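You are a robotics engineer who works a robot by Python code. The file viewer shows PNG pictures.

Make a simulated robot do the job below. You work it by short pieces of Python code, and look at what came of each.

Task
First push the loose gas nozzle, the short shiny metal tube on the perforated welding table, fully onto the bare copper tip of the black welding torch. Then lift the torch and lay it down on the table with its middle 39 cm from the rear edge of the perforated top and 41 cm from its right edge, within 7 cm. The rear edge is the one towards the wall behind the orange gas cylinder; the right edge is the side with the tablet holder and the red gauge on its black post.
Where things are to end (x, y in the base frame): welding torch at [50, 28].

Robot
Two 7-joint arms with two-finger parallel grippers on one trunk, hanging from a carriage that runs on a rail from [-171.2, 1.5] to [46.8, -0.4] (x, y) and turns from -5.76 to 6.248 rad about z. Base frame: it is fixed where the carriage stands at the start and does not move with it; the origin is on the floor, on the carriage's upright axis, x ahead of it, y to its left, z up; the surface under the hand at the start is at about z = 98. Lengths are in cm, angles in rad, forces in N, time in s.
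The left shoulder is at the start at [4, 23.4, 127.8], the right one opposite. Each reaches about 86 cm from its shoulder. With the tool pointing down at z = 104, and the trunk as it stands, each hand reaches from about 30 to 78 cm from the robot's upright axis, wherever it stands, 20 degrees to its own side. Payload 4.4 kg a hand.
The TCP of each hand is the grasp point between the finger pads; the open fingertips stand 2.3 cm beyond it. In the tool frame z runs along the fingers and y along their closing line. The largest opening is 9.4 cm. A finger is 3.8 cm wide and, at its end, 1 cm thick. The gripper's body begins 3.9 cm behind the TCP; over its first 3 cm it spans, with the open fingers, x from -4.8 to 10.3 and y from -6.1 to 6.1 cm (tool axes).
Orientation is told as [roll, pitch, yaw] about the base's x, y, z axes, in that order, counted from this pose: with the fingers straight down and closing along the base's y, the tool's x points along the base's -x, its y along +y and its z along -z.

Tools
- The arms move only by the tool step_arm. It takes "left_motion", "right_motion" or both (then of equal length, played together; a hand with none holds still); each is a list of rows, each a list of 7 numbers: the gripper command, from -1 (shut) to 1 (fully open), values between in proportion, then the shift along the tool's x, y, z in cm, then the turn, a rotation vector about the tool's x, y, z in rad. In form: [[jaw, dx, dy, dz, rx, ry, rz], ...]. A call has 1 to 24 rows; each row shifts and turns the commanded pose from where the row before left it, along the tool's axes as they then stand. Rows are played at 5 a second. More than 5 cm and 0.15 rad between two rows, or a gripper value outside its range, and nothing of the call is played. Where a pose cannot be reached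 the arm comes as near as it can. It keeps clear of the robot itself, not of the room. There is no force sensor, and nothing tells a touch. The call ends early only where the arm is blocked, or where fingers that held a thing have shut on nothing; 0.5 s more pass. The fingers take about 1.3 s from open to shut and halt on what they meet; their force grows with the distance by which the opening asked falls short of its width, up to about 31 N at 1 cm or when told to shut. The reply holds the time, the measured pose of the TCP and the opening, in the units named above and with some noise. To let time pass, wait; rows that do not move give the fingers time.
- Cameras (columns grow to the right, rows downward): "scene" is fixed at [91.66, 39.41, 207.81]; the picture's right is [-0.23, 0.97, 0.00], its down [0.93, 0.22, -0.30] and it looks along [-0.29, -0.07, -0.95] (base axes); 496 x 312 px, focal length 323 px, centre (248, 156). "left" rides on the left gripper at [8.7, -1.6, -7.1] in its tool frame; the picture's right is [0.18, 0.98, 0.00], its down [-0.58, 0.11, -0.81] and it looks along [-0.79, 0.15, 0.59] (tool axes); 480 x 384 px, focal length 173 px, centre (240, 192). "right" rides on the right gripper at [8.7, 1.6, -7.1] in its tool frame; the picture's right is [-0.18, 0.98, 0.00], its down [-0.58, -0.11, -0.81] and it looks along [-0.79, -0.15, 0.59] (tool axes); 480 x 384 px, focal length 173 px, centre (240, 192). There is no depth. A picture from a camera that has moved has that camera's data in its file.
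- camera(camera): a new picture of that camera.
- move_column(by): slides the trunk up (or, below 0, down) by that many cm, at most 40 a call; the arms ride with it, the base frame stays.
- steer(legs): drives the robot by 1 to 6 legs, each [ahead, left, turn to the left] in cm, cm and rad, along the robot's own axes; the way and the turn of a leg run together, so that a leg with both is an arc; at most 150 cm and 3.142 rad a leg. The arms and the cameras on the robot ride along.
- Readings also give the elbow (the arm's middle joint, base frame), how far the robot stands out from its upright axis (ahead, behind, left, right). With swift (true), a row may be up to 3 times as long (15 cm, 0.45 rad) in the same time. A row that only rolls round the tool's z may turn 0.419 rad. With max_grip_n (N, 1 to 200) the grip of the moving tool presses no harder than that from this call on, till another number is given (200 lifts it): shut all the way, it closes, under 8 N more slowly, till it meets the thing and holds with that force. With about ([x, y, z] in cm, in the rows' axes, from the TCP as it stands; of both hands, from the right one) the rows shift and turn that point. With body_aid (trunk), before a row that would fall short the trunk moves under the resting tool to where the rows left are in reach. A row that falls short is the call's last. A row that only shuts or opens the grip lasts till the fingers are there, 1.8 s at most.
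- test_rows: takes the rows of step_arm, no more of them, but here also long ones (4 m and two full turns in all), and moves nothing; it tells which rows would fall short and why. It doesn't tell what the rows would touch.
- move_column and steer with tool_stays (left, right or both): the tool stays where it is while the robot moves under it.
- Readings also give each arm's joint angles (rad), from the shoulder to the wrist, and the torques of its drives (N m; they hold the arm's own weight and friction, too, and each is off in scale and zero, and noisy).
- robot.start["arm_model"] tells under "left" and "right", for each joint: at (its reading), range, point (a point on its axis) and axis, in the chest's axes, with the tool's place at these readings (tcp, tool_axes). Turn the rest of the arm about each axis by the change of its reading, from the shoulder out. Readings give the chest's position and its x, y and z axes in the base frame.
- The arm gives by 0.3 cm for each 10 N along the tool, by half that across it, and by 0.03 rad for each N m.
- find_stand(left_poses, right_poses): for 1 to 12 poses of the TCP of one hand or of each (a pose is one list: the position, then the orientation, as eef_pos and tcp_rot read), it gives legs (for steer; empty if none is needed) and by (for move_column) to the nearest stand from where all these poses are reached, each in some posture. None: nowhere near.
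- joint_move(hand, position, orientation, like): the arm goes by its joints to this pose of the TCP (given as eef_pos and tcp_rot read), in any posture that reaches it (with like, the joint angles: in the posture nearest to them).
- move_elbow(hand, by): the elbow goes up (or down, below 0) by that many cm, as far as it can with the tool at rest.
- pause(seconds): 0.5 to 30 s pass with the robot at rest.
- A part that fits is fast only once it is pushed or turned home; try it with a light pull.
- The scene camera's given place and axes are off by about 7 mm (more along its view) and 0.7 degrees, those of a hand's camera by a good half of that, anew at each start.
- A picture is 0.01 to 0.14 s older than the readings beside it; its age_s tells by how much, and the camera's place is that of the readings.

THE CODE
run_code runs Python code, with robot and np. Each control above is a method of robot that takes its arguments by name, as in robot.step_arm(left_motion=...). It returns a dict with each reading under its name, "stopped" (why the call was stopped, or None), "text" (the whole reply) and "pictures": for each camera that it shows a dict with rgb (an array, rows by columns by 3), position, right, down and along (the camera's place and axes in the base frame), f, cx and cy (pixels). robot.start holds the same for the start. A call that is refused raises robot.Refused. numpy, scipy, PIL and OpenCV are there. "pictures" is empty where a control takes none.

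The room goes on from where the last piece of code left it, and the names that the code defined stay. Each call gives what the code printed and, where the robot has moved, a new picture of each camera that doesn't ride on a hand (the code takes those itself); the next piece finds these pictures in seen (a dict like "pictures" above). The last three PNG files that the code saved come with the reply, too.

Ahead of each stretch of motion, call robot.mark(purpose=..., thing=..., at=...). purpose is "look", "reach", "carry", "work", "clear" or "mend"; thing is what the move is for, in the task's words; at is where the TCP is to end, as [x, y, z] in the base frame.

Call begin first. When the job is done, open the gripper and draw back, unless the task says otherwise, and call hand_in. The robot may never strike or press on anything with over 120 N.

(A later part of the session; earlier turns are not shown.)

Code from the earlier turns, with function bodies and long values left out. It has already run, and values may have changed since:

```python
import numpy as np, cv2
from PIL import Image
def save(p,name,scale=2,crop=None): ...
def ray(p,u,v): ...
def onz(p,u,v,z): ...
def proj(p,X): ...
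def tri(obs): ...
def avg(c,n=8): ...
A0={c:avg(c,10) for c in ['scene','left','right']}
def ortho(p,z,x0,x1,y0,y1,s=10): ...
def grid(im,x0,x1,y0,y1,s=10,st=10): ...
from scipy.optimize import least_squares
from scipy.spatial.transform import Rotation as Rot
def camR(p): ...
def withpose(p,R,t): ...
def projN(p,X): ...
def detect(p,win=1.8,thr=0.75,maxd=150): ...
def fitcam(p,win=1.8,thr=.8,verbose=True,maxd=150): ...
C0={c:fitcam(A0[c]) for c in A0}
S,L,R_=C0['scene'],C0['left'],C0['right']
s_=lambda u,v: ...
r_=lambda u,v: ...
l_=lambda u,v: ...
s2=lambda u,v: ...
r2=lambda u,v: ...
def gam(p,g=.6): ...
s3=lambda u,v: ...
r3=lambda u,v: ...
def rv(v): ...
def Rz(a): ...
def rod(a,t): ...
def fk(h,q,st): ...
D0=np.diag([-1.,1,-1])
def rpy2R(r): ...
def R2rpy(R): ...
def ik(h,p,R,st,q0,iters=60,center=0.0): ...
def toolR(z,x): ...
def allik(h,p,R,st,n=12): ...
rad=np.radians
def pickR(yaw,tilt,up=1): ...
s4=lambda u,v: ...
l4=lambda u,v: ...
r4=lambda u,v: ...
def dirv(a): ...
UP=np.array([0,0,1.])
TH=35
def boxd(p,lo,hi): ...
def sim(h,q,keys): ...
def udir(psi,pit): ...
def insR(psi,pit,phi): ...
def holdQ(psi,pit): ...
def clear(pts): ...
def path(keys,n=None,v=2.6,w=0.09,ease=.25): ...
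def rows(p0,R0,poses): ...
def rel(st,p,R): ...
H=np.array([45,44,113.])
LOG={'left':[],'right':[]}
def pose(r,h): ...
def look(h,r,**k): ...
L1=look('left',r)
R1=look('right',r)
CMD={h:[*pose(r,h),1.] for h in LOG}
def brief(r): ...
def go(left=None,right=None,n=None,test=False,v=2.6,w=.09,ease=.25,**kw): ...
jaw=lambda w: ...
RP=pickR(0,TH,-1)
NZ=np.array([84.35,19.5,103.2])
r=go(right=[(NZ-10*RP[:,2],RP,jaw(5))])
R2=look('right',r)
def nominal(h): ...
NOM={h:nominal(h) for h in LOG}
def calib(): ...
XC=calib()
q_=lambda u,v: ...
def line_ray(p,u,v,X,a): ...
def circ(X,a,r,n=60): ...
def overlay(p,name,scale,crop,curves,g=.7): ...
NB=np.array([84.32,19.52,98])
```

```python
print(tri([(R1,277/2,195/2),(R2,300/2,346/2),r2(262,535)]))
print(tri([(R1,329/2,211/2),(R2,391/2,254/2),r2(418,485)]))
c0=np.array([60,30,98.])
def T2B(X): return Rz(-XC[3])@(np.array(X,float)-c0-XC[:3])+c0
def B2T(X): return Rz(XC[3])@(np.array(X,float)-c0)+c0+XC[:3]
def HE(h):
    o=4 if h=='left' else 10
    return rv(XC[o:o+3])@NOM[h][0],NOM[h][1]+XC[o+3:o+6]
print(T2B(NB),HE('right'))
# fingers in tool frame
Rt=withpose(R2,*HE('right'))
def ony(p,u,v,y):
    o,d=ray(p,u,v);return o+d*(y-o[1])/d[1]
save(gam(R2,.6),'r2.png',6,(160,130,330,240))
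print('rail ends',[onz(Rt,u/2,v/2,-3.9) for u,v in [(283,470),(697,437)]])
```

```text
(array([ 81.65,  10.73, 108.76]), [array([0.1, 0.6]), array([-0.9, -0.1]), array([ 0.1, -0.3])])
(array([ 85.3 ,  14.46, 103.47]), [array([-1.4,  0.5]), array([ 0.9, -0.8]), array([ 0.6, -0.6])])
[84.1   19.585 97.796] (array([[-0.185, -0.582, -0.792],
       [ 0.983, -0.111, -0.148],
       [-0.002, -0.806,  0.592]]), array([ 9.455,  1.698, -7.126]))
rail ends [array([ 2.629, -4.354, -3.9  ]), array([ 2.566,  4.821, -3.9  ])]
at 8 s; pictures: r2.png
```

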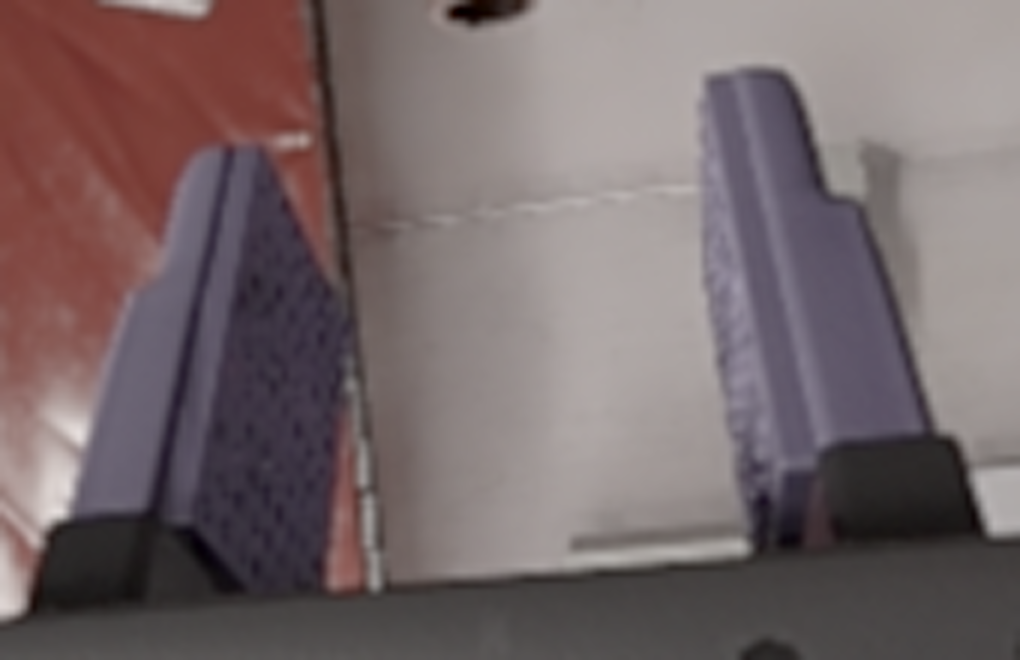

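```python
for uv,y in [((203,154.5),-2.51),((218,180.8),-2.51),((174,158.5),-4.7),((195,186),-4.7),((311.5,139.5),4.7),((305.5,170),4.7),((277.5,142.7),2.51)]:
    print(y,onz(Rt,*uv,2.3))
NZ=T2B([84.35,19.5,102.5]);print(NZ)
```

```text
-2.51 [ 1.773 -2.41   2.3  ]
-2.51 [-1.224 -2.194  2.3  ]
-4.7 [ 1.807 -4.62   2.3  ]
-4.7 [-1.527 -4.383  2.3  ]
4.7 [1.66  4.997 2.3  ]
4.7 [-1.246  4.942  2.3  ]
2.51 [1.817 2.812 2.3  ]
[ 84.13   19.564 102.296]
at 8 s; pictures: none, as the robot has not moved
```

```python
Lt=withpose(L1,*HE('left'))
eL=[onz(Lt,u/2,v/2,2.3) for u,v in [(338,254),(627,301)]];print(eL,[onz(Lt,u/2,v/2,-3.9) for u,v in [(253,420),(712,462)]])
YL=XC[8]-(eL[0][1]+eL[1][1])/2; YR=XC[14]-0.22; XR=XC[13]-0.2
def calib():
    def model(x,h,e):
        o=4 if h=='left' else 10
        p,R=e['tcp'];Rc=R@rv(x[o:o+3])@NOM[h][0];tc=p+R@(NOM[h][1]+x[o+3:o+6])
        Q=Rz(x[3]);c=np.array([60,30,98.])
        return Q@Rc,Q@(tc-c)+c+x[:3]
    def f(x):
        out=[x[4:7]/.006,x[7:10]/.3,x[10:13]/.006,x[13:16]/.3,x[:3]/2,x[3:4]/.05,[(x[8]-YL)/.04,(x[14]-YR)/.04,(x[13]-XR)/.15]]
        for h in LOG:
            for e in LOG[h]:
                if e['fit'] is None: continue
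                Rc,tc=model(x,h,e)
                out+=[(tc-e['fit']['position'])/.08,Rot.from_matrix(Rc@camR(e['fit']).T).as_rotvec()/.002]
        return np.concatenate(out)
    s=least_squares(f,np.zeros(16));sd=np.sqrt(np.diag(np.linalg.inv(s.jac.T@s.jac)))
    print('base->table',s.x[:4],sd[:4]);print('L',s.x[4:10]);print('R',s.x[10:]);print(s.fun[19:].reshape(-1,6).round(1))
    return s.x
XC=calib()
NZ=T2B([84.35,19.5,102.5]);print(NZ)
CMD['right'][0]=pose(r,'right')[0]
robot.mark(purpose="reach",thing="gas nozzle",at=NZ.tolist())
r=go(right=[(NZ,RP,jaw(5))],v=1.6)
R3=look('right',r);save(gam(R3,.7),'r3.png',2)
```

```text
[array([ 1.805, -4.672,  2.3  ]), array([1.799, 4.913, 2.3  ])] [array([ 2.452, -4.608, -3.9  ]), array([ 2.449,  4.958, -3.9  ])]
base->table [ 0.065 -0.041  0.229  0.008] [0.089 0.057 0.13  0.002]
L [ 0.004 -0.001 -0.001 -0.145 -0.006  0.064]
R [-0.001  0.     0.003  0.626 -0.085 -0.047]
[[-0.5 -0.7  0.6 -0.3  0.4 -0.3]
 [-0.1  1.1 -0.6  0.6 -0.1  0.3]
 [-0.2 -1.8  0.8 -0.1  0.2  0. ]
 [ 1.   0.8 -1.2 -0.1  1.4 -0.5]
 [-0.2  0.6  0.3 -0.8 -1.6  0.2]]
[ 84.202  19.351 102.271]
stopped: None t 9.8 chest [18.26, -0.17, 134.68]
left [26.96, 59.77, 129.74] [0.001, 0.0, 0.465] w 9.38 elb [-2.86, 57.46, 132.69] 
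   q [0.016, 1.482, 0.403, 2.053, 1.689, -1.983, 0.489] tau [6.44, 14.63, 9.31, -0.41, 0.02, 0.0, 0.39]
   err [0.01 0.01 0.02] [0. 0. 0.]
right [84.5, 19.21, 102.24] [0.0, -0.613, 0.003] w 5.02 elb [68.13, -9.66, 128.86] 
   q [1.443, 0.279, -1.946, 1.236, -2.227, 1.148, -1.415] tau [26.55, 0.03, 8.05, -0.28, -0.74, 0.08, 0.14]
   err [ 0.298 -0.141 -0.031] [ 0.    -0.002  0.003]
8 med res 0.23 dpos [-0.315  0.128 -0.114] drot deg [-0.033  0.523  0.29 ]
at 10 s; pictures: scene, r3.png
```

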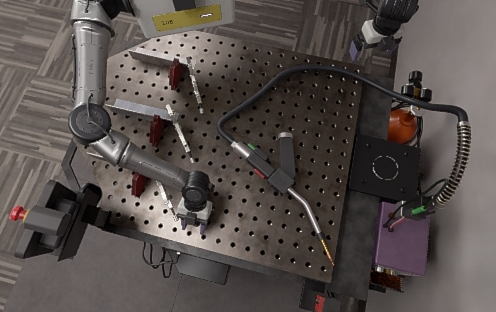

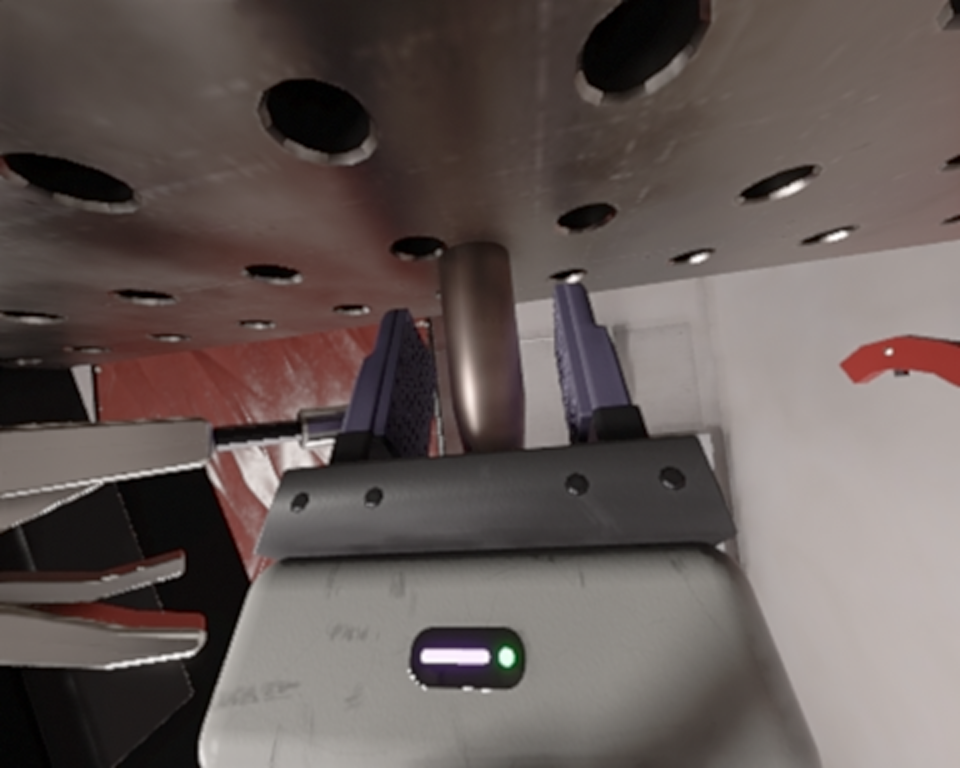

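```python
cur=[(circ(NB+[.03,-.02,0]+UP*h,UP,r_),(0,255,0)) for h,r_ in [(0,1.2),(5,1.2),(7.25,.93)]]
cur+=[(circ(np.array([x,y,98.]),UP,.8),(255,0,0)) for x in (78,83,88) for y in (3,8,13,18,23,28,33)]
overlay(R3,'r3.png',3,(0,0,480,260),cur)
def cam2tool(p,h):
    Rh,th=HE(h);Q=Rh@camR(p).T
    return Q,th-Q@p['position']
Q,t=cam2tool(R3,'right');print('rear centre in tool',Q@(NB+[.03,-.02,0])+t,'axis',-Q@UP)
print(LOG['right'][-1]['raw']['position'],LOG['right'][-2]['raw']['position'],R3['position'],R2['position'])
```

```text
rear centre in tool [ 2.677 -0.033  3.427] axis [0.568 0.002 0.823]
[ 73.14  20.8  102.95] [ 67.22  21.26 112.16] [ 72.825  20.928 102.836] [ 66.909  21.167 112.   ]
at 10 s; pictures: r3.png
```

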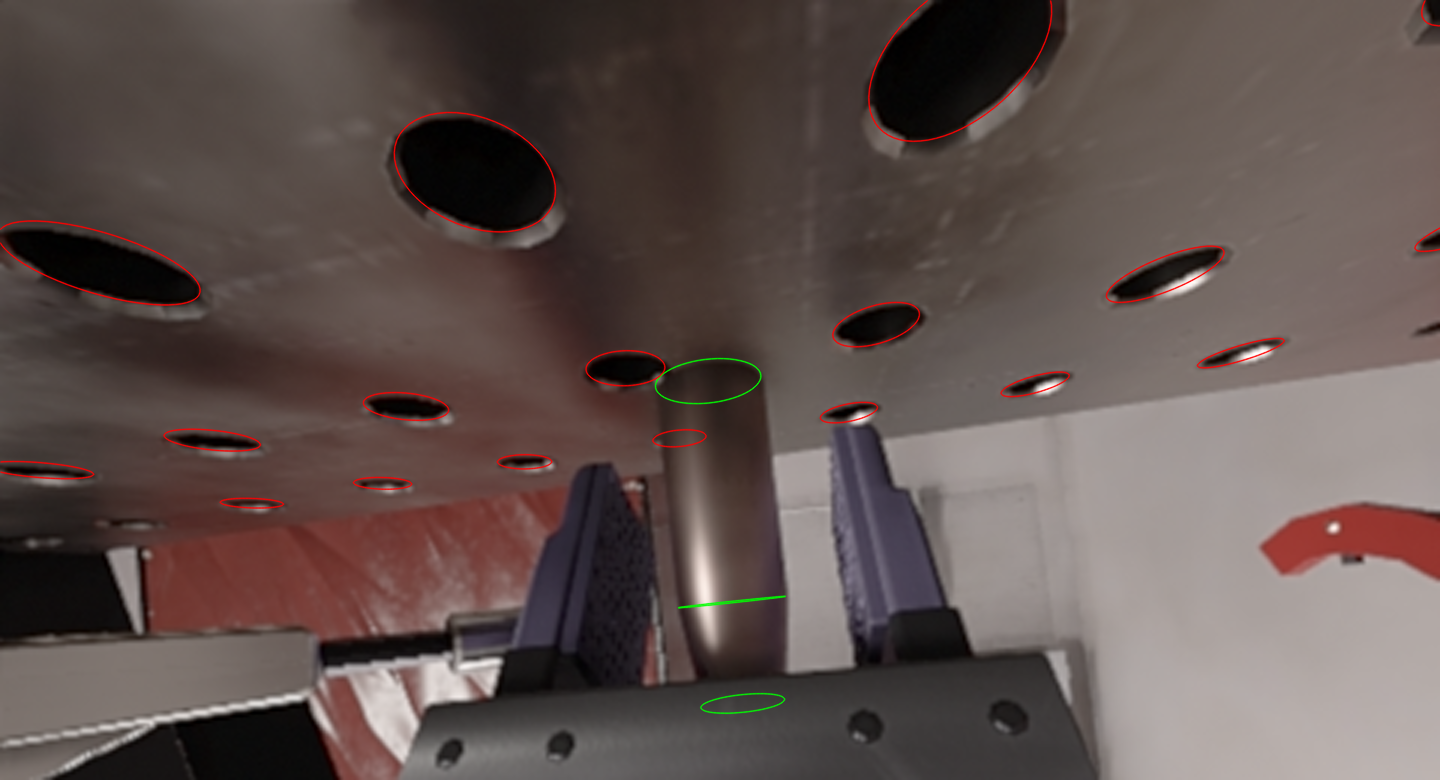

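```python
r=robot.step_arm(right_motion=[[-1,0,0,0,0,0,0]]);CMD['right'][2]=-1;brief(r)
R4=avg('right');Rt4=withpose(R4,*HE('right'))
aT=np.array([.574,0,.819]);rearT=np.array([2.62,0,3.5])
def nozc(rear,a): return [(circ(rear-a*h,a,r_),(0,255,0)) for h,r_ in [(0,1.2),(5,1.2)]]
overlay(Rt4,'r4.png',8,(190,105,300,235),nozc(rearT,aT))
st=[*r['chest position'],np.arctan2(r['chest axes'][0][1],r['chest axes'][0][0])]
GT=np.array([56.3,43.9,100.85]);G=T2B(GT);RG=Rz(rad(14.3))@D0
PG=G+[-1,0.5,12]
q,e,m=ik('left',PG,RG,st,[1.5,.83,-1.62,1.8,1.5,-1.5,.75]);print(q,e,fk('left',q,st)[2][3])
for t in np.linspace(0,1,6):
    f=fk('left',np.array(r['left_joint angles'])*(1-t)+q*t,st);print('    ',f[0].round(0),f[2][3].round(0),R2rpy(f[1]))
if abs(r['right_gripper_width']-2.3)<.4:
    robot.mark(purpose="reach",thing="welding torch",at=G.tolist())
    r=robot.joint_move(hand='left',position=PG.tolist(),orientation=R2rpy(RG).tolist(),like=q.tolist())
    CMD['left']=[PG,RG,1.];brief(r)
    L2=look('left',r);save(gam(L2,.7),'l2.png',2)
```

```text
stopped: None t 11.0 chest [18.26, -0.17, 134.68]
left [26.96, 59.77, 129.73] [0.001, 0.0, 0.465] w 9.38 elb [-2.86, 57.46, 132.69] 
   q [0.016, 1.48, 0.403, 2.053, 1.689, -1.983, 0.489] tau [6.48, 14.93, 9.06, -0.29, 0.03, -0.06, 0.34]
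   err [0.01 0.01 0.01] [0. 0. 0.]
right [84.48, 19.22, 102.25] [0.001, -0.613, 0.003] w 2.36 elb [68.13, -9.66, 128.86] 
   q [1.445, 0.279, -1.946, 1.237, -2.229, 1.148, -1.415] tau [26.34, -0.09, 7.99, -0.84, -0.68, 0.17, 0.08]
   err [ 0.278 -0.131 -0.021] [ 0.001 -0.002  0.004]
[ 1.487  0.801 -1.618  1.763  1.492 -1.476  0.751] 1.7997501344522553e-06 [ 25.451  57.304 132.14 ]
     [ 27.  60. 130.] [ -3.  57. 133.] [-0.001 -0.     0.464]
     [ 31.  59. 123.] [ -0.  58. 128.] [-0.157  0.017  0.507]
     [ 38.  56. 118.] [  5.  58. 124.] [-0.256  0.038  0.479]
     [ 45.  51. 115.] [ 12.  59. 124.] [-0.27   0.046  0.404]
     [ 51.  47. 113.] [ 19.  58. 127.] [-0.185  0.034  0.318]
     [ 55.  44. 113.] [ 25.  57. 132.] [ 0.   -0.    0.25]
stopped: None t 15.1 chest [18.25, -0.18, 134.7]
left [55.39, 44.45, 112.72] [0.0, 0.0, 0.25] w 9.38 elb [25.43, 57.17, 131.94] 
   q [1.482, 0.801, -1.609, 1.759, 1.489, -1.482, 0.752] tau [18.72, -1.21, 10.94, 1.26, 0.04, 0.0, 0.35]
   err [ 0.046 -0.02   0.099] [0. 0. 0.]
right [84.45, 19.22, 102.25] [0.001, -0.613, 0.003] w 2.36 elb [68.13, -9.66, 128.86] 
   q [1.445, 0.279, -1.946, 1.237, -2.229, 1.148, -1.415] tau [26.52, 0.46, 8.29, -1.12, -0.77, 0.04, 0.11]
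   err [ 0.248 -0.131 -0.021] [ 0.001 -0.002  0.004]
43 med res 0.13 dpos [ 0.089 -0.308  0.187] drot deg [-0.135 -0.076  0.517]
at 15 s; pictures: scene, r4.png, l2.png
```

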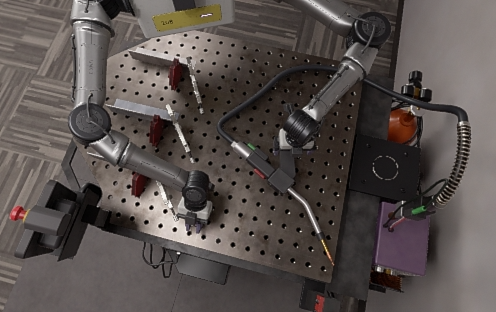

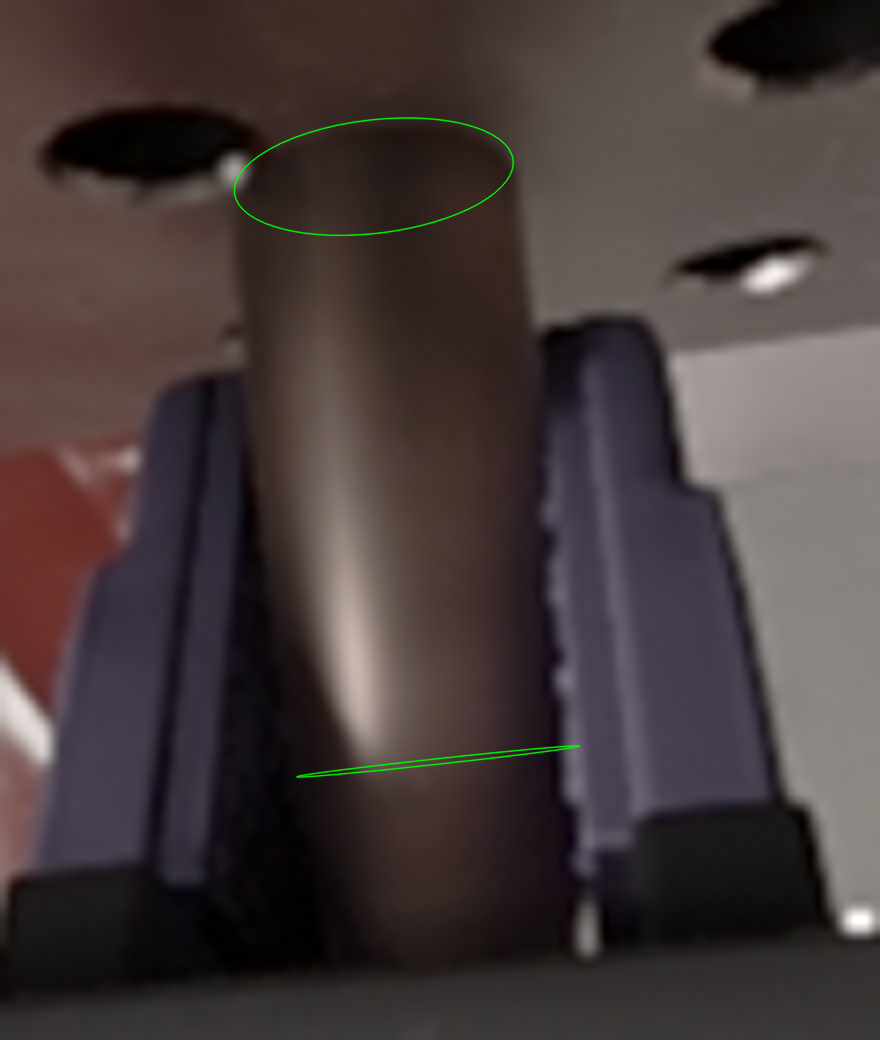

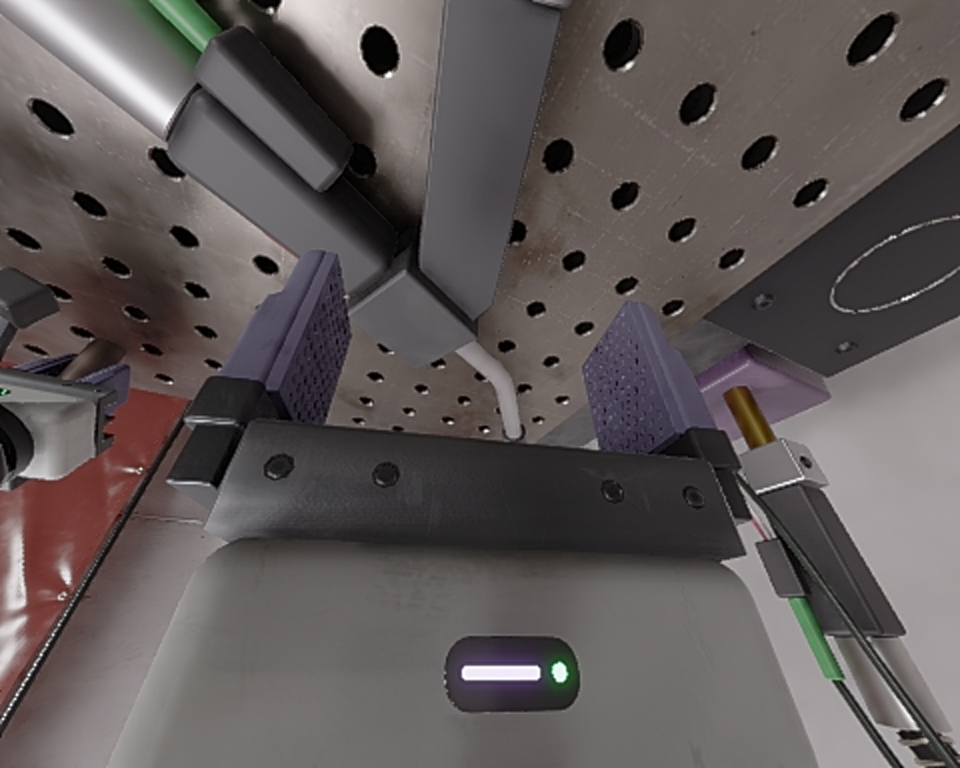

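```python
XC=calib()
hl=[onz(L2,u/2,v/2,102.45) for u,v in [(447,5),(433,140),(419,265)]];hr=[onz(L2,u/2,v/2,102.45) for u,v in [(560,15),(527,160),(493,303)]]
print(hl,hr)
for e in (hl,hr): d=e[2]-e[0];print(np.degrees(np.arctan2(d[1],d[0])))
print('side piece',tri([(L2,352/2,152/2),s_(388,298)]),tri([(L2,322/2,191/2),s_(362,323)]))
print('crotch',tri([(L2,419/2,267/2),l_(695,515)]),tri([(L2,493/2,304/2),s_(602,438),l_(855,555)]))
s=25;x0,x1,y0,y1=42,72,25,58
im=grid(ortho(gam(L2,.7),102.45,x0,x1,y0,y1,s),x0,x1,y0,y1,s,5)
def rect(c,ang,a0,a1,b0,b1,col):
    P_=[c+a*dirv(ang)+b*dirv(ang+90) for a,b in [(a0,b0),(a1,b0),(a1,b1),(a0,b1)]]
    cv2.polylines(im,[np.array([[(p[1]-y0)*s,(p[0]-x0)*s] for p in P_]).astype(np.int32)],True,col,1)
GT=np.array([56.3,44.0,100.85])
for sg in (1,-1): rect(GT,14.5,-1.9,1.9,sg*3.2,sg*4.7,(255,0,0))
Image.fromarray(im).save('o.png')
```

```text
base->table [ 0.084 -0.001  0.21   0.009] [0.083 0.046 0.112 0.002]
L [ 0.004 -0.001 -0.001 -0.169 -0.013  0.076]
R [-0.001  0.003  0.004  0.659 -0.079 -0.074]
[[-0.2 -0.8  0.2 -0.   0.7  0.3]
 [ 0.   1.  -1.   0.7  0.3  0.9]
 [-0.6  0.5  0.8 -0.4 -0.7 -1.2]
 [-0.1 -1.4  0.9 -0.5  1.4  0.1]
 [ 0.9  1.2 -1.1 -1.   2.3 -0.4]
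 [-0.3  1.2  0.1 -0.8 -0.4  0.1]
 [ 0.3 -1.7  0.   0.8 -3.6  0.5]]
[array([ 49.711,  40.31 , 102.45 ]), array([ 53.703,  41.204, 102.45 ]), array([ 60.003,  42.555, 102.45 ])] [array([ 48.23 ,  43.945, 102.45 ]), array([ 52.596,  45.313, 102.45 ]), array([ 60.646,  47.736, 102.45 ])]
12.31018579193261
16.98034033919872
side piece (array([ 56.56,  37.72, 100.59]), [array([-1.1, -0.7]), array([0.3, 0.1])]) (array([ 58.38,  36.86, 101.92]), [array([-0.8, -0.4]), array([0.2, 0.1])])
crotch (array([ 59.87,  42.49, 102.65]), [array([-0.4, -1.1]), array([0.2, 0.4])]) (array([ 60.93,  47.84, 102.23]), [array([-0.3,  0.1]), array([ 0.1, -0. ]), array([-0. , -0.1])])
at 15 s; pictures: o.png
```

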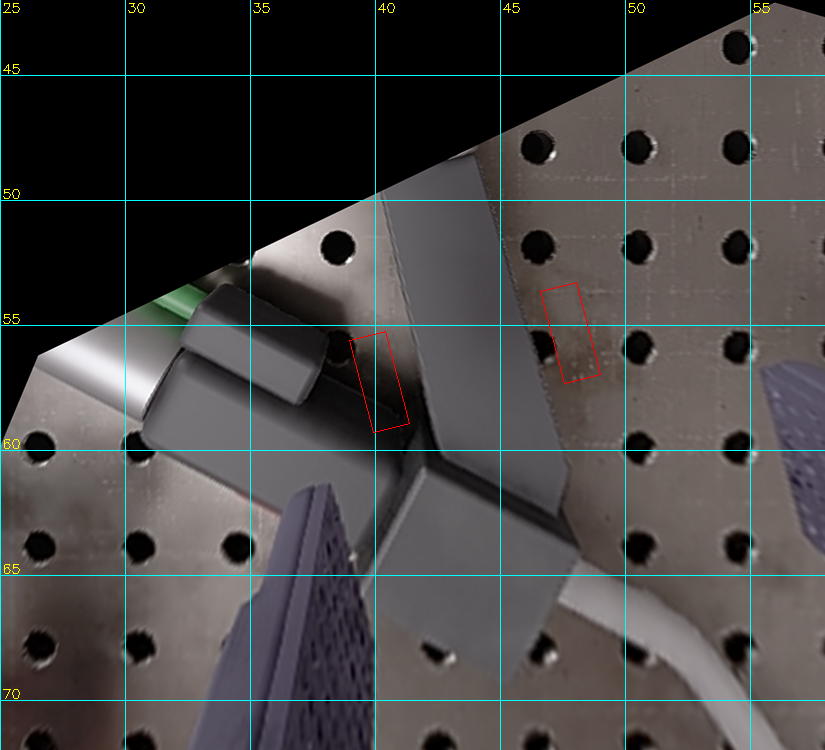

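```python
GT=np.array([56.25,44.05,100.9]);G=T2B(GT);RG=Rz(rad(14.65)-XC[3])@D0;print(G)
CMD['left'][0],CMD['left'][1]=pose(r,'left')
robot.mark(purpose="reach",thing="welding torch",at=G.tolist())
r=go(left=[(G+[0,0,8],RG,jaw(6.4)),(G,RG,jaw(6.4))],v=1.5)
L3=look('left',r);save(gam(L3,.7),'l3.png',2)
```

```text
[ 56.292  44.085 100.69 ]
stopped: None t 17.5 chest [18.26, -0.18, 134.74]
left [56.15, 44.22, 100.47] [0.0, 0.004, 0.244] w 6.38 elb [27.24, 55.58, 126.54] 
   q [1.3, 0.724, -1.682, 1.616, 1.349, -1.297, 0.714] tau [19.36, -0.42, 10.26, 1.92, -0.03, 0.03, 0.39]
   err [-0.142  0.135 -0.22 ] [-0.001  0.004 -0.003]
right [84.46, 19.21, 102.25] [0.001, -0.613, 0.003] w 2.36 elb [68.13, -9.66, 128.86] 
   q [1.443, 0.279, -1.946, 1.236, -2.229, 1.148, -1.415] tau [26.73, 0.18, 8.23, -0.84, -0.73, 0.11, 0.09]
   err [ 0.258 -0.141 -0.021] [ 0.001 -0.002  0.004]
14 med res 0.15 dpos [ 0.106 -0.071  0.123] drot deg [-0.372 -0.117  0.531]
at 18 s; pictures: scene, l3.png
```

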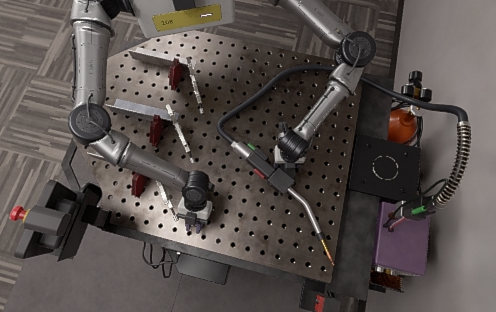

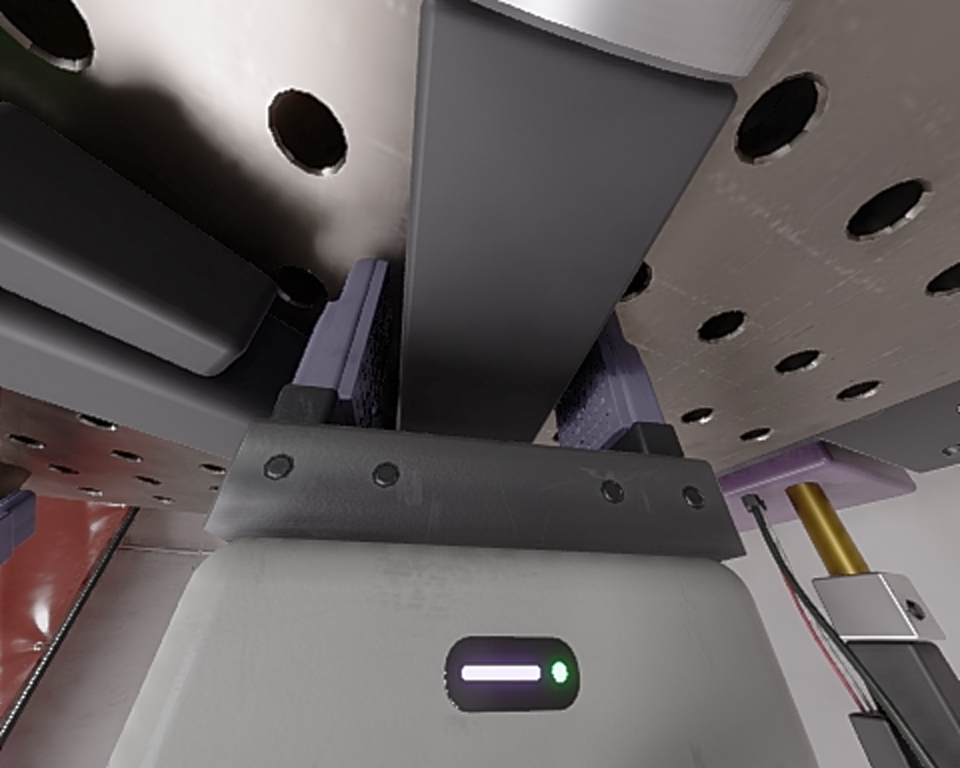

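```python
r=robot.step_arm(left_motion=[[-1,0,0,0,0,0,0]]);CMD['left'][2]=-1;brief(r)
def scene():
    a=avg('scene',10);return withpose(a,camR(S),S['position'])
L4=avg('left');S4=scene();GRASP=pose(r,'left')
for h in CMD: CMD[h][0],CMD[h][1]=pose(r,h)
if 4.2<r['left_gripper_width']<5.1:
    robot.mark(purpose="carry",thing="gas nozzle and welding torch, brought together clear of the post",at=H.tolist())
    r=go(left=[(CMD['left'][0]+[-1,0,5],CMD['left'][1],-1)],right=[(CMD['right'][0]+[0,1,9],CMD['right'][1],-1)],v=1.6)
    L5=look('left',r);S5=scene();R5=look('right',r)
    Image.fromarray(np.hstack([gam(L4,.7)['rgb'],gam(L5,.7)['rgb'],gam(R5,.7)['rgb']])).save('l.png')
    save(S5,'s.png',5,(170,100,360,290))
```

```text
stopped: None t 18.8 chest [18.26, -0.18, 134.74]
left [56.15, 44.17, 100.46] [0.0, 0.004, 0.242] w 4.86 elb [27.3, 55.91, 126.34] 
   q [1.3, 0.723, -1.681, 1.618, 1.349, -1.297, 0.714] tau [19.46, 0.0, 10.04, 1.77, 0.04, -0.04, 0.36]
   err [-0.142  0.085 -0.23 ] [-0.001  0.004 -0.005]
right [84.47, 19.21, 102.25] [0.001, -0.613, 0.003] w 2.36 elb [68.13, -9.66, 128.86] 
   q [1.443, 0.279, -1.946, 1.236, -2.229, 1.148, -1.415] tau [26.87, -0.01, 8.23, -0.82, -0.73, 0.15, 0.09]
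   err [ 0.268 -0.141 -0.021] [ 0.001 -0.002  0.004]
stopped: None t 21.9 chest [18.09, -0.28, 134.79]
left [55.24, 44.2, 105.42] [0.003, 0.002, 0.246] w 4.87 elb [25.8, 56.68, 128.55] 
   q [1.36, 0.775, -1.641, 1.712, 1.388, -1.382, 0.742] tau [27.72, -1.4, 17.56, 3.08, 0.76, 0.94, 0.59]
   err [ 0.09  0.03 -0.04] [ 0.003 -0.001  0.004]
right [84.28, 20.24, 111.38] [0.001, -0.611, 0.003] w 2.36 elb [68.98, -10.15, 134.02] 
   q [1.581, 0.304, -1.89, 1.326, -2.124, 1.265, -1.471] tau [27.26, 0.55, 8.8, -0.98, -0.75, 0.1, 0.1]
   err [-0.19  0.03  0.13] [-0.     0.002 -0.   ]
16 med res 0.08 dpos [ 0.107 -0.061  0.183] drot deg [-0.394 -0.077  0.521]
6 med res 0.1 dpos [-0.434  0.134 -0.263] drot deg [-0.004 -0.104 -0.007]
at 22 s; pictures: scene, l.png, s.png
```

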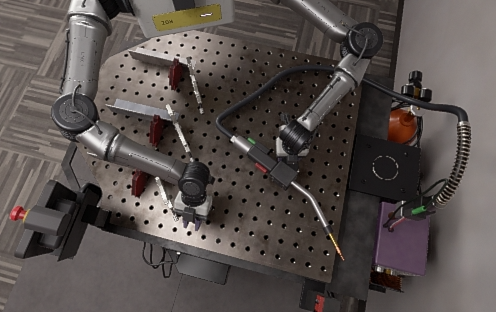

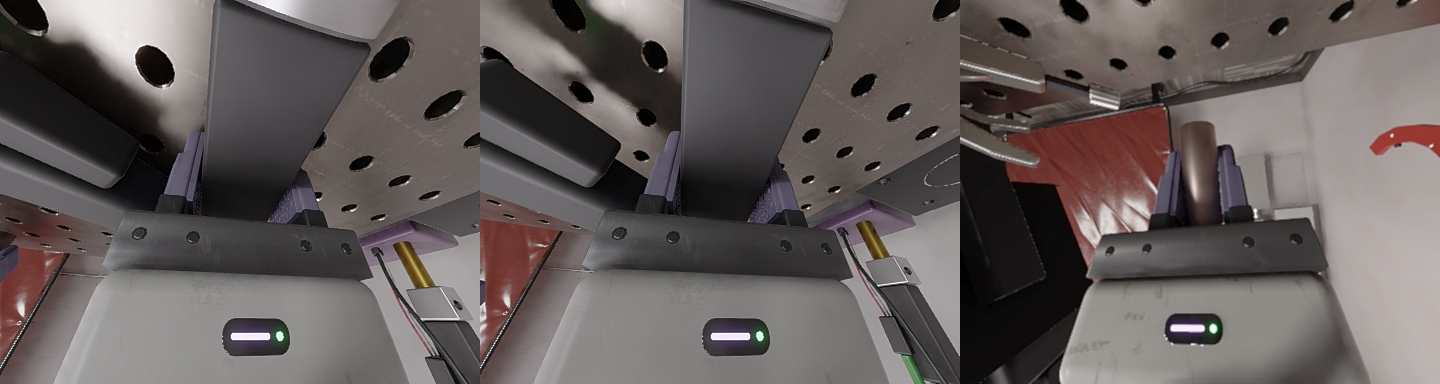

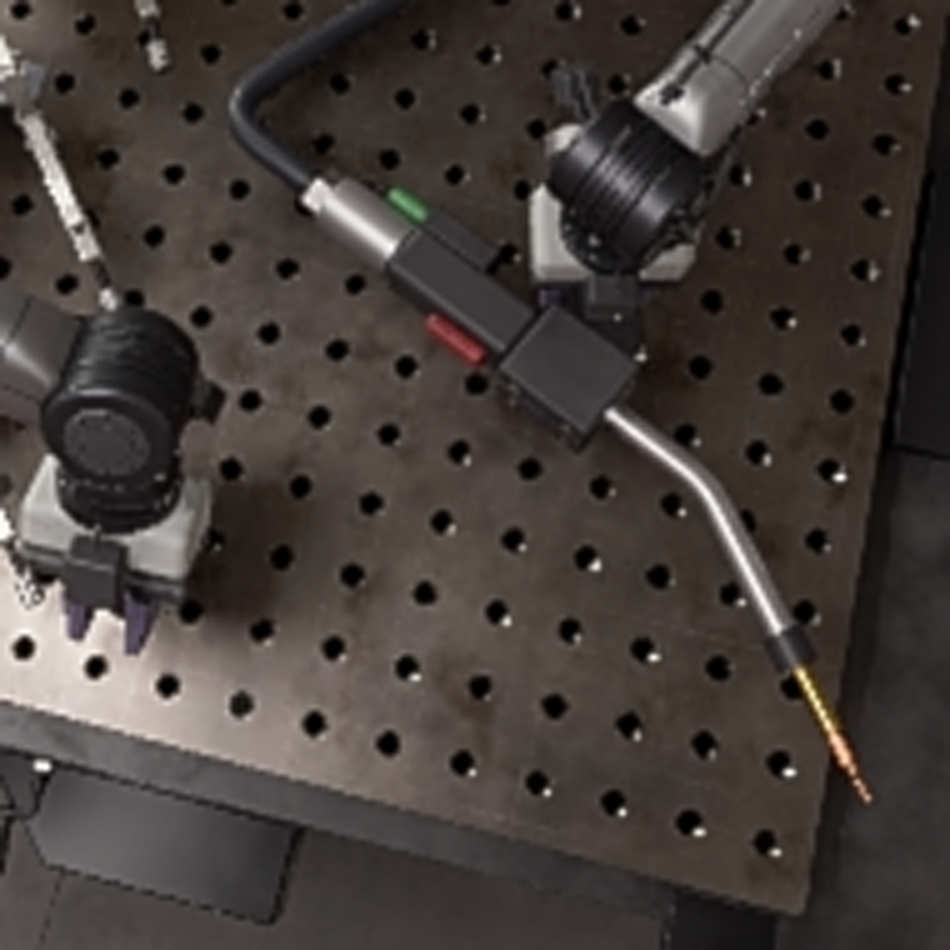

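```python
L4f=withpose(L4,camR(L3),L3['position'])
save(gam(L4f,.6),'la.png',3,(0,0,480,240));save(gam(L5,.6),'lb.png',3,(0,0,480,240))
save(gam(S5,.7),'s.png',8,(210,110,350,270))
def wrench(r,h,tau0):
    st=[*r['chest position'],np.arctan2(r['chest axes'][0][1],r['chest axes'][0][0])]
    P_,T,pts,axs=fk(h,r[h+'_joint angles'],st)
    J=np.c_[np.cross(axs,(P_-pts)/100),axs]
    W=1/np.array([.5,.5,.3,.3,.05,.05,.03])
    return -np.linalg.lstsq(J*W[:,None],(np.array(r[h+'_joint torques'])-tau0)*W,rcond=None)[0]
print(wrench(r,'left',np.array([19.2,-.6,10.4,1.65,0,0,.37])))
```

```text
[ -0.415   1.482 -18.018   0.859   0.423  -0.222]
at 22 s; pictures: la.png, lb.png, s.png
```

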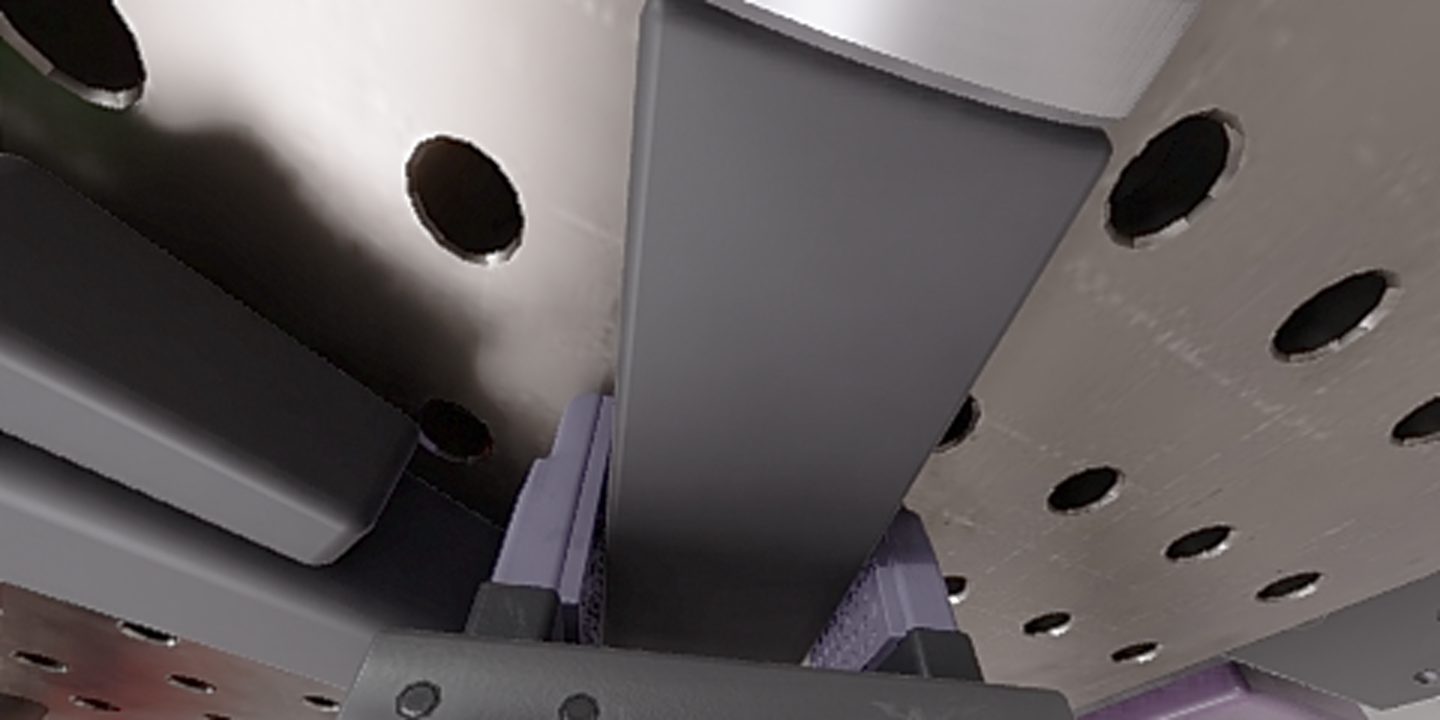

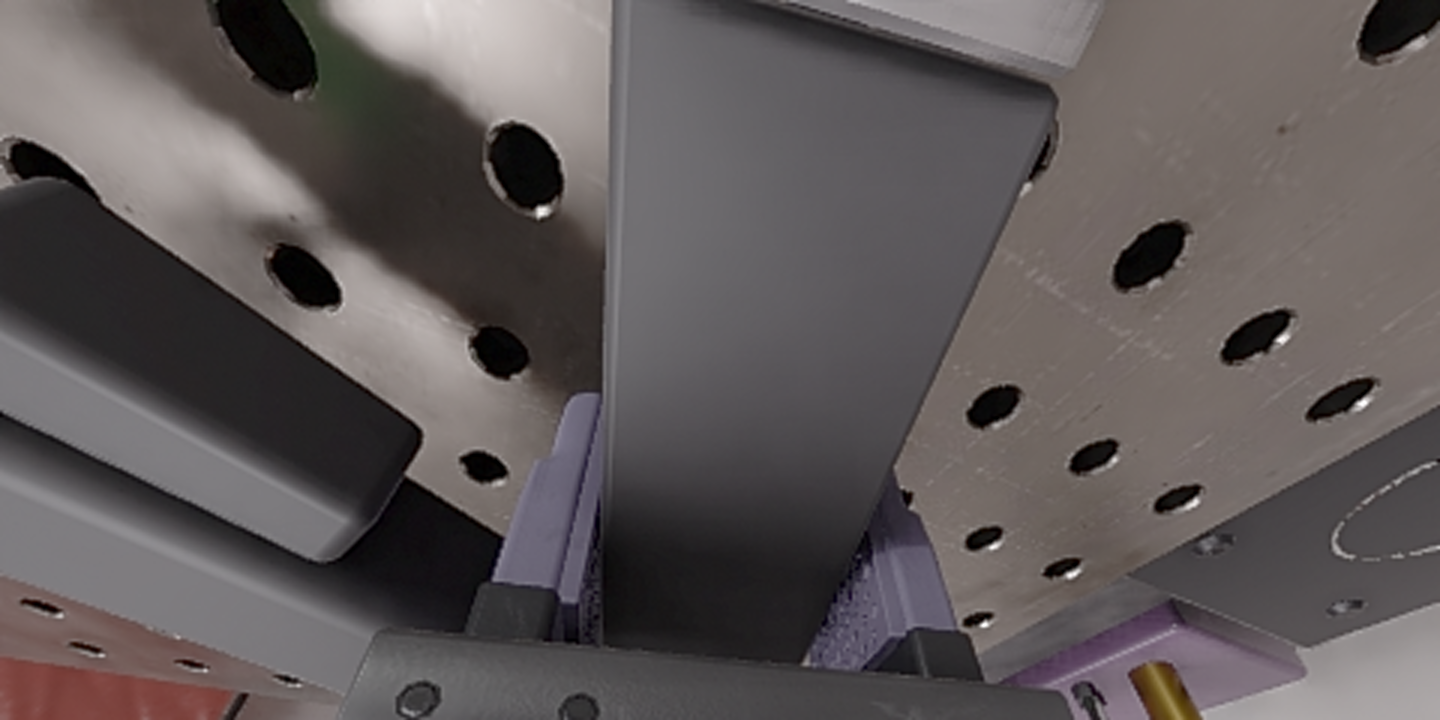

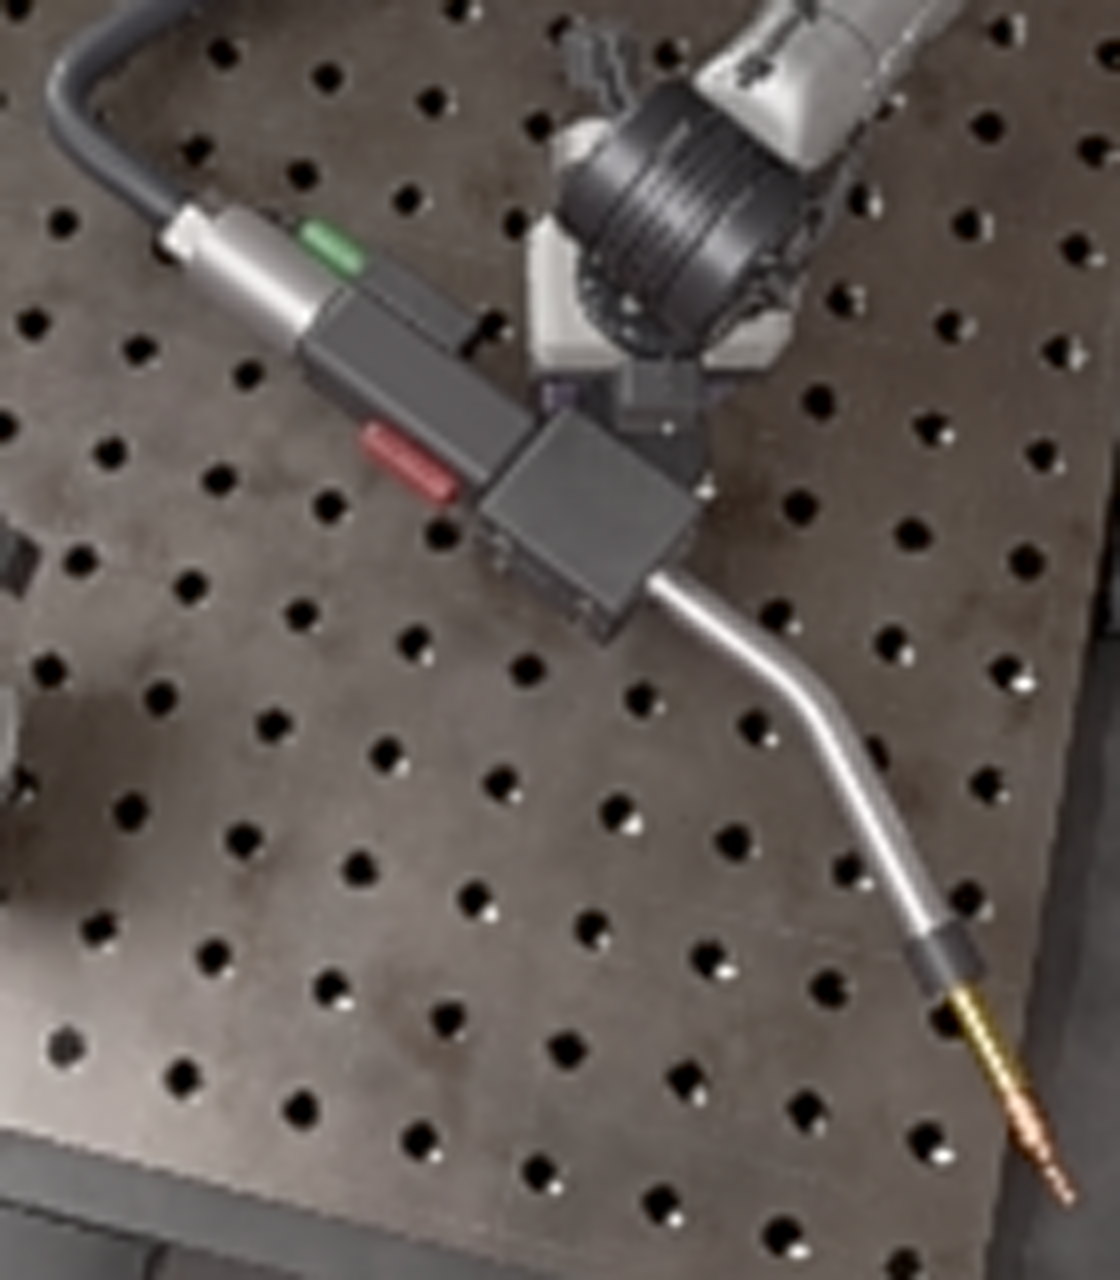

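```python
TM=dict(A=[60.15,41.92,103.12],B=[63.29,47.93,103.08],C=[68.35,45.32,103.04],D=[65.19,39.3,102.98],
 tip=onz(*s_(910,1165),100.7),brass0=onz(*s_(815,957),100.7),nut=onz(*s_(103,190),100.3),body=onz(*s_(217,303),102.3),
 h1=onz(L4f,1110/3,142/3,102.4),sp1=onz(L4f,322/3,566/3,101.7),sp2=onz(L4f,420/3,430/3,100.8))
TM={k:np.array(v,float) for k,v in TM.items()};print(TM)
def fit_torch(obs,Q0,t0,prior=.5):
    # X = Q (Xm-GT) + t
    def f(x):
        Q=rv(x[:3])@Q0
        return np.r_[np.concatenate([(proj(p,Q@(TM[k]-GT)+t0+x[3:])-[u,v])/s for k,p,u,v,s in obs]),x[3:]/prior]
    s=least_squares(f,np.zeros(6));print('res',s.fun.round(1))
    return rv(s.x[:3])@Q0,t0+s.x[3:]
c_=lambda k,u,v:(k,S5,210+u/8,110+v/8,.4)
obs=[c_('A',567,405),c_('B',705,505),c_('C',612,607),c_('D',478,507),c_('tip',1072,1203),c_('brass0',958,987),c_('nut',178,222),c_('body',300,340),
 ('h1',L5,1057/3,95/3,2),('sp1',L5,322/3,562/3,2),('sp2',L5,423/3,437/3,2)]
Qt,tt=fit_torch(obs,np.eye(3),GT+[-1,0,5])
print(np.degrees(Rot.from_matrix(Qt).as_rotvec()),tt,{k:Qt@(TM[k]-GT)+tt for k in ('tip','nut','h1')})
```

```text
{'A': array([ 60.15,  41.92, 103.12]), 'B': array([ 63.29,  47.93, 103.08]), 'C': array([ 68.35,  45.32, 103.04]), 'D': array([ 65.19,  39.3 , 102.98]), 'tip': array([ 86.507,  65.557, 100.7  ]), 'brass0': array([ 79.582,  60.549, 100.7  ]), 'nut': array([ 54.629,  24.205, 100.3  ]), 'body': array([ 59.128,  30.554, 102.3  ]), 'h1': array([ 48.164,  43.97 , 102.4  ]), 'sp1': array([ 59.007,  36.783, 101.7  ]), 'sp2': array([ 55.473,  38.248, 100.8  ])}
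res [ 0.1 -0.6 -0.8 -0.2  1.2  1.1  0.7 -0.2 -0.3  0.7 -0.3  0.5 -0.1  2.7
 -0.3 -1.7  0.5 -0.2 -0.   1.3 -0.7 -1.4  0.1 -0.3 -0.3]
[ 1.926 -4.145  1.726] [ 55.321  43.925 105.729] {'tip': array([ 84.827,  66.29 , 108.429]), 'nut': array([ 54.369,  24.074, 104.368]), 'h1': array([ 47.155,  43.559, 106.633])}
at 22 s; pictures: none, as the robot has not moved
```

```python
def shift(a,b,box):
    A=a['rgbf'].mean(2).astype(np.float32);B=b['rgbf'].mean(2).astype(np.float32)
    p0=np.array([[box]],np.float32)
    p1,s,e=cv2.calcOpticalFlowPyrLK(np.clip(A*2,0,255).astype(np.uint8),np.clip(B*2,0,255).astype(np.uint8),p0,None,winSize=(15,15),maxLevel=1)
    return (p1-p0).ravel()
L6=avg('left');S6=scene()
print(shift(L5,L6,(350,28)),shift(L5,L6,(107,185)),shift(S5,S6,(343,258)),shift(S5,S6,(330,233)),shift(S5,S6,(233,138)))
pL,RL=pose(r,'left')
def tool_of_torch(Qt,tt,pL,RL):
    Qb=Rz(-XC[3])@Qt
    return RL.T@Qb,RL.T@(T2B(tt)-pL)
QT,tT=tool_of_torch(Qt,tt,pL,RL)
def tp(k,p,R): return p+R@(QT@((TM[k] if isinstance(k,str) else k)-GT)+tT)
for H,psi,pit in [([45,44,112],-20,33),([45,43,111],-20,28),([44,43,111],-22,26)]:
    H=np.array(H,float);RH=holdQ(psi,pit)@RG
    tipH=tp('tip',H,RH);u=tipH-tp('brass0',H,RH);u/=np.linalg.norm(u)
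    ps_,pt_=np.degrees(np.arctan2(u[1],u[0])),np.degrees(np.arcsin(u[2]));print(tipH,ps_,pt_,tp('nut',H,RH),tp('h1',H,RH))
    RI=insR(ps_,pt_,40)
    sim('right',r['right_joint angles'],[('s',*pose(r,'right'),st),('side',tipH+6.5*u-6*RI[:,1]*np.sign(RI[2,1]),RI,st),('preins',tipH+5.5*u,RI,st),('ins',tipH-5*u,RI,st),('out',tipH-4*u-9*RI[:,2],RI,st)])
    sim('left',r['left_joint angles'],[('s',*pose(r,'left'),st),('hold',H,RH,st)])
```

```text
[-0.032  0.069] [0.099 0.063] [-0.001 -0.001] [-0.    -0.003] [-0.    -0.002]
[ 72.766  34.101 134.512] -18.522951183884782 37.502858219026585 [ 30.334  32.673 104.117] [ 40.593  50.185 109.109]
right side q [ 1.7   0.24 -1.34  0.95 -1.2   1.48 -2.11] err 0.000 marg 0.53 elb [ 68.  -8. 140.] wr [ 82.  20. 149.] clr [11.9 44.3 17.9]
right preins q [ 1.76  0.05 -1.34  0.7  -1.19  1.51 -2.16] err 0.000 marg 0.45 elb [ 65.  -2. 142.] wr [ 81.  25. 152.] clr [13.  49.1 24.7]
right ins q [ 1.66  0.11 -1.39  1.1  -1.26  1.31 -1.89] err 0.000 marg 0.46 elb [ 66.  -4. 139.] wr [ 73.  28. 145.] clr [17.3 46.4 24.7]
right out q [ 1.77  0.18 -1.33  1.05 -1.19  1.46 -1.93] err 0.000 marg 0.52 elb [ 67.  -6. 143.] wr [ 76.  23. 153.] clr [16.4 46.8 24.7]
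left hold q [ 1.35  1.29 -1.63  2.24  1.25 -0.84 -0.17] err 0.000 marg 0.27 elb [  7.  60. 132.] wr [ 37.  47. 126.] clr [56.7 43.9 29.5]
[ 74.504  32.468 130.857] -18.610586582311388 32.50441901967114 [ 29.724  31.895 104.01 ] [ 40.379  49.264 108.665]
right side q [ 1.62  0.28 -1.34  0.94 -1.15  1.45 -2.17] err 0.000 marg 0.55 elb [ 69. -10. 137.] wr [ 85.  18. 144.] clr [10.3 44.3 17.6]
right preins q [ 1.68  0.1  -1.34  0.71 -1.15  1.49 -2.21] err 0.000 marg 0.50 elb [ 66.  -3. 139.] wr [ 84.  23. 147.] clr [10.6 46.9 24.7]
right ins q [ 1.59  0.16 -1.39  1.11 -1.22  1.28 -1.94] err 0.000 marg 0.51 elb [ 67.  -5. 136.] wr [ 76.  26. 141.] clr [15.1 44.5 24.7]
right out q [ 1.69  0.24 -1.33  1.06 -1.14  1.43 -1.98] err 0.000 marg 0.57 elb [ 68.  -8. 140.] wr [ 79.  21. 149.] clr [13.7 44.9 24.7]
left hold q [ 1.36  1.24 -1.64  2.24  1.23 -0.93 -0.12] err 0.000 marg 0.27 elb [  9.  60. 131.] wr [ 38.  46. 125.] clr [56.6 43.8 29.5]
[ 73.743  31.192 129.752] -20.639998241364964 30.50499448174961 [ 28.126  32.524 104.383] [ 39.528  49.45  108.893]
right side q [ 1.59  0.36 -1.34  1.08 -1.14  1.4  -2.09] err 0.000 marg 0.61 elb [ 69. -12. 136.] wr [ 84.  16. 143.] clr [ 9.1 44.4 17.5]
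right preins q [ 1.64  0.19 -1.34  0.88 -1.14  1.43 -2.1 ] err 0.000 marg 0.58 elb [ 67.  -6. 138.] wr [ 83.  21. 145.] clr [ 9.3 47.6 24.7]
right ins q [ 1.57  0.22 -1.39  1.21 -1.22  1.23 -1.87] err 0.000 marg 0.59 elb [ 68.  -7. 135.] wr [ 75.  24. 140.] clr [13.3 45.2 24.7]
right out q [ 1.66  0.3  -1.33  1.18 -1.14  1.37 -1.91] err 0.000 marg 0.63 elb [ 69. -10. 139.] wr [ 79.  19. 148.] clr [12.6 45.7 24.7]
left hold q [ 1.37  1.25 -1.64  2.25  1.26 -0.96 -0.18] err 0.000 marg 0.26 elb [  9.  60. 132.] wr [ 37.  46. 126.] clr [56.7 43.8 29.5]
at 22 s; pictures: none, as the robot has not moved
```

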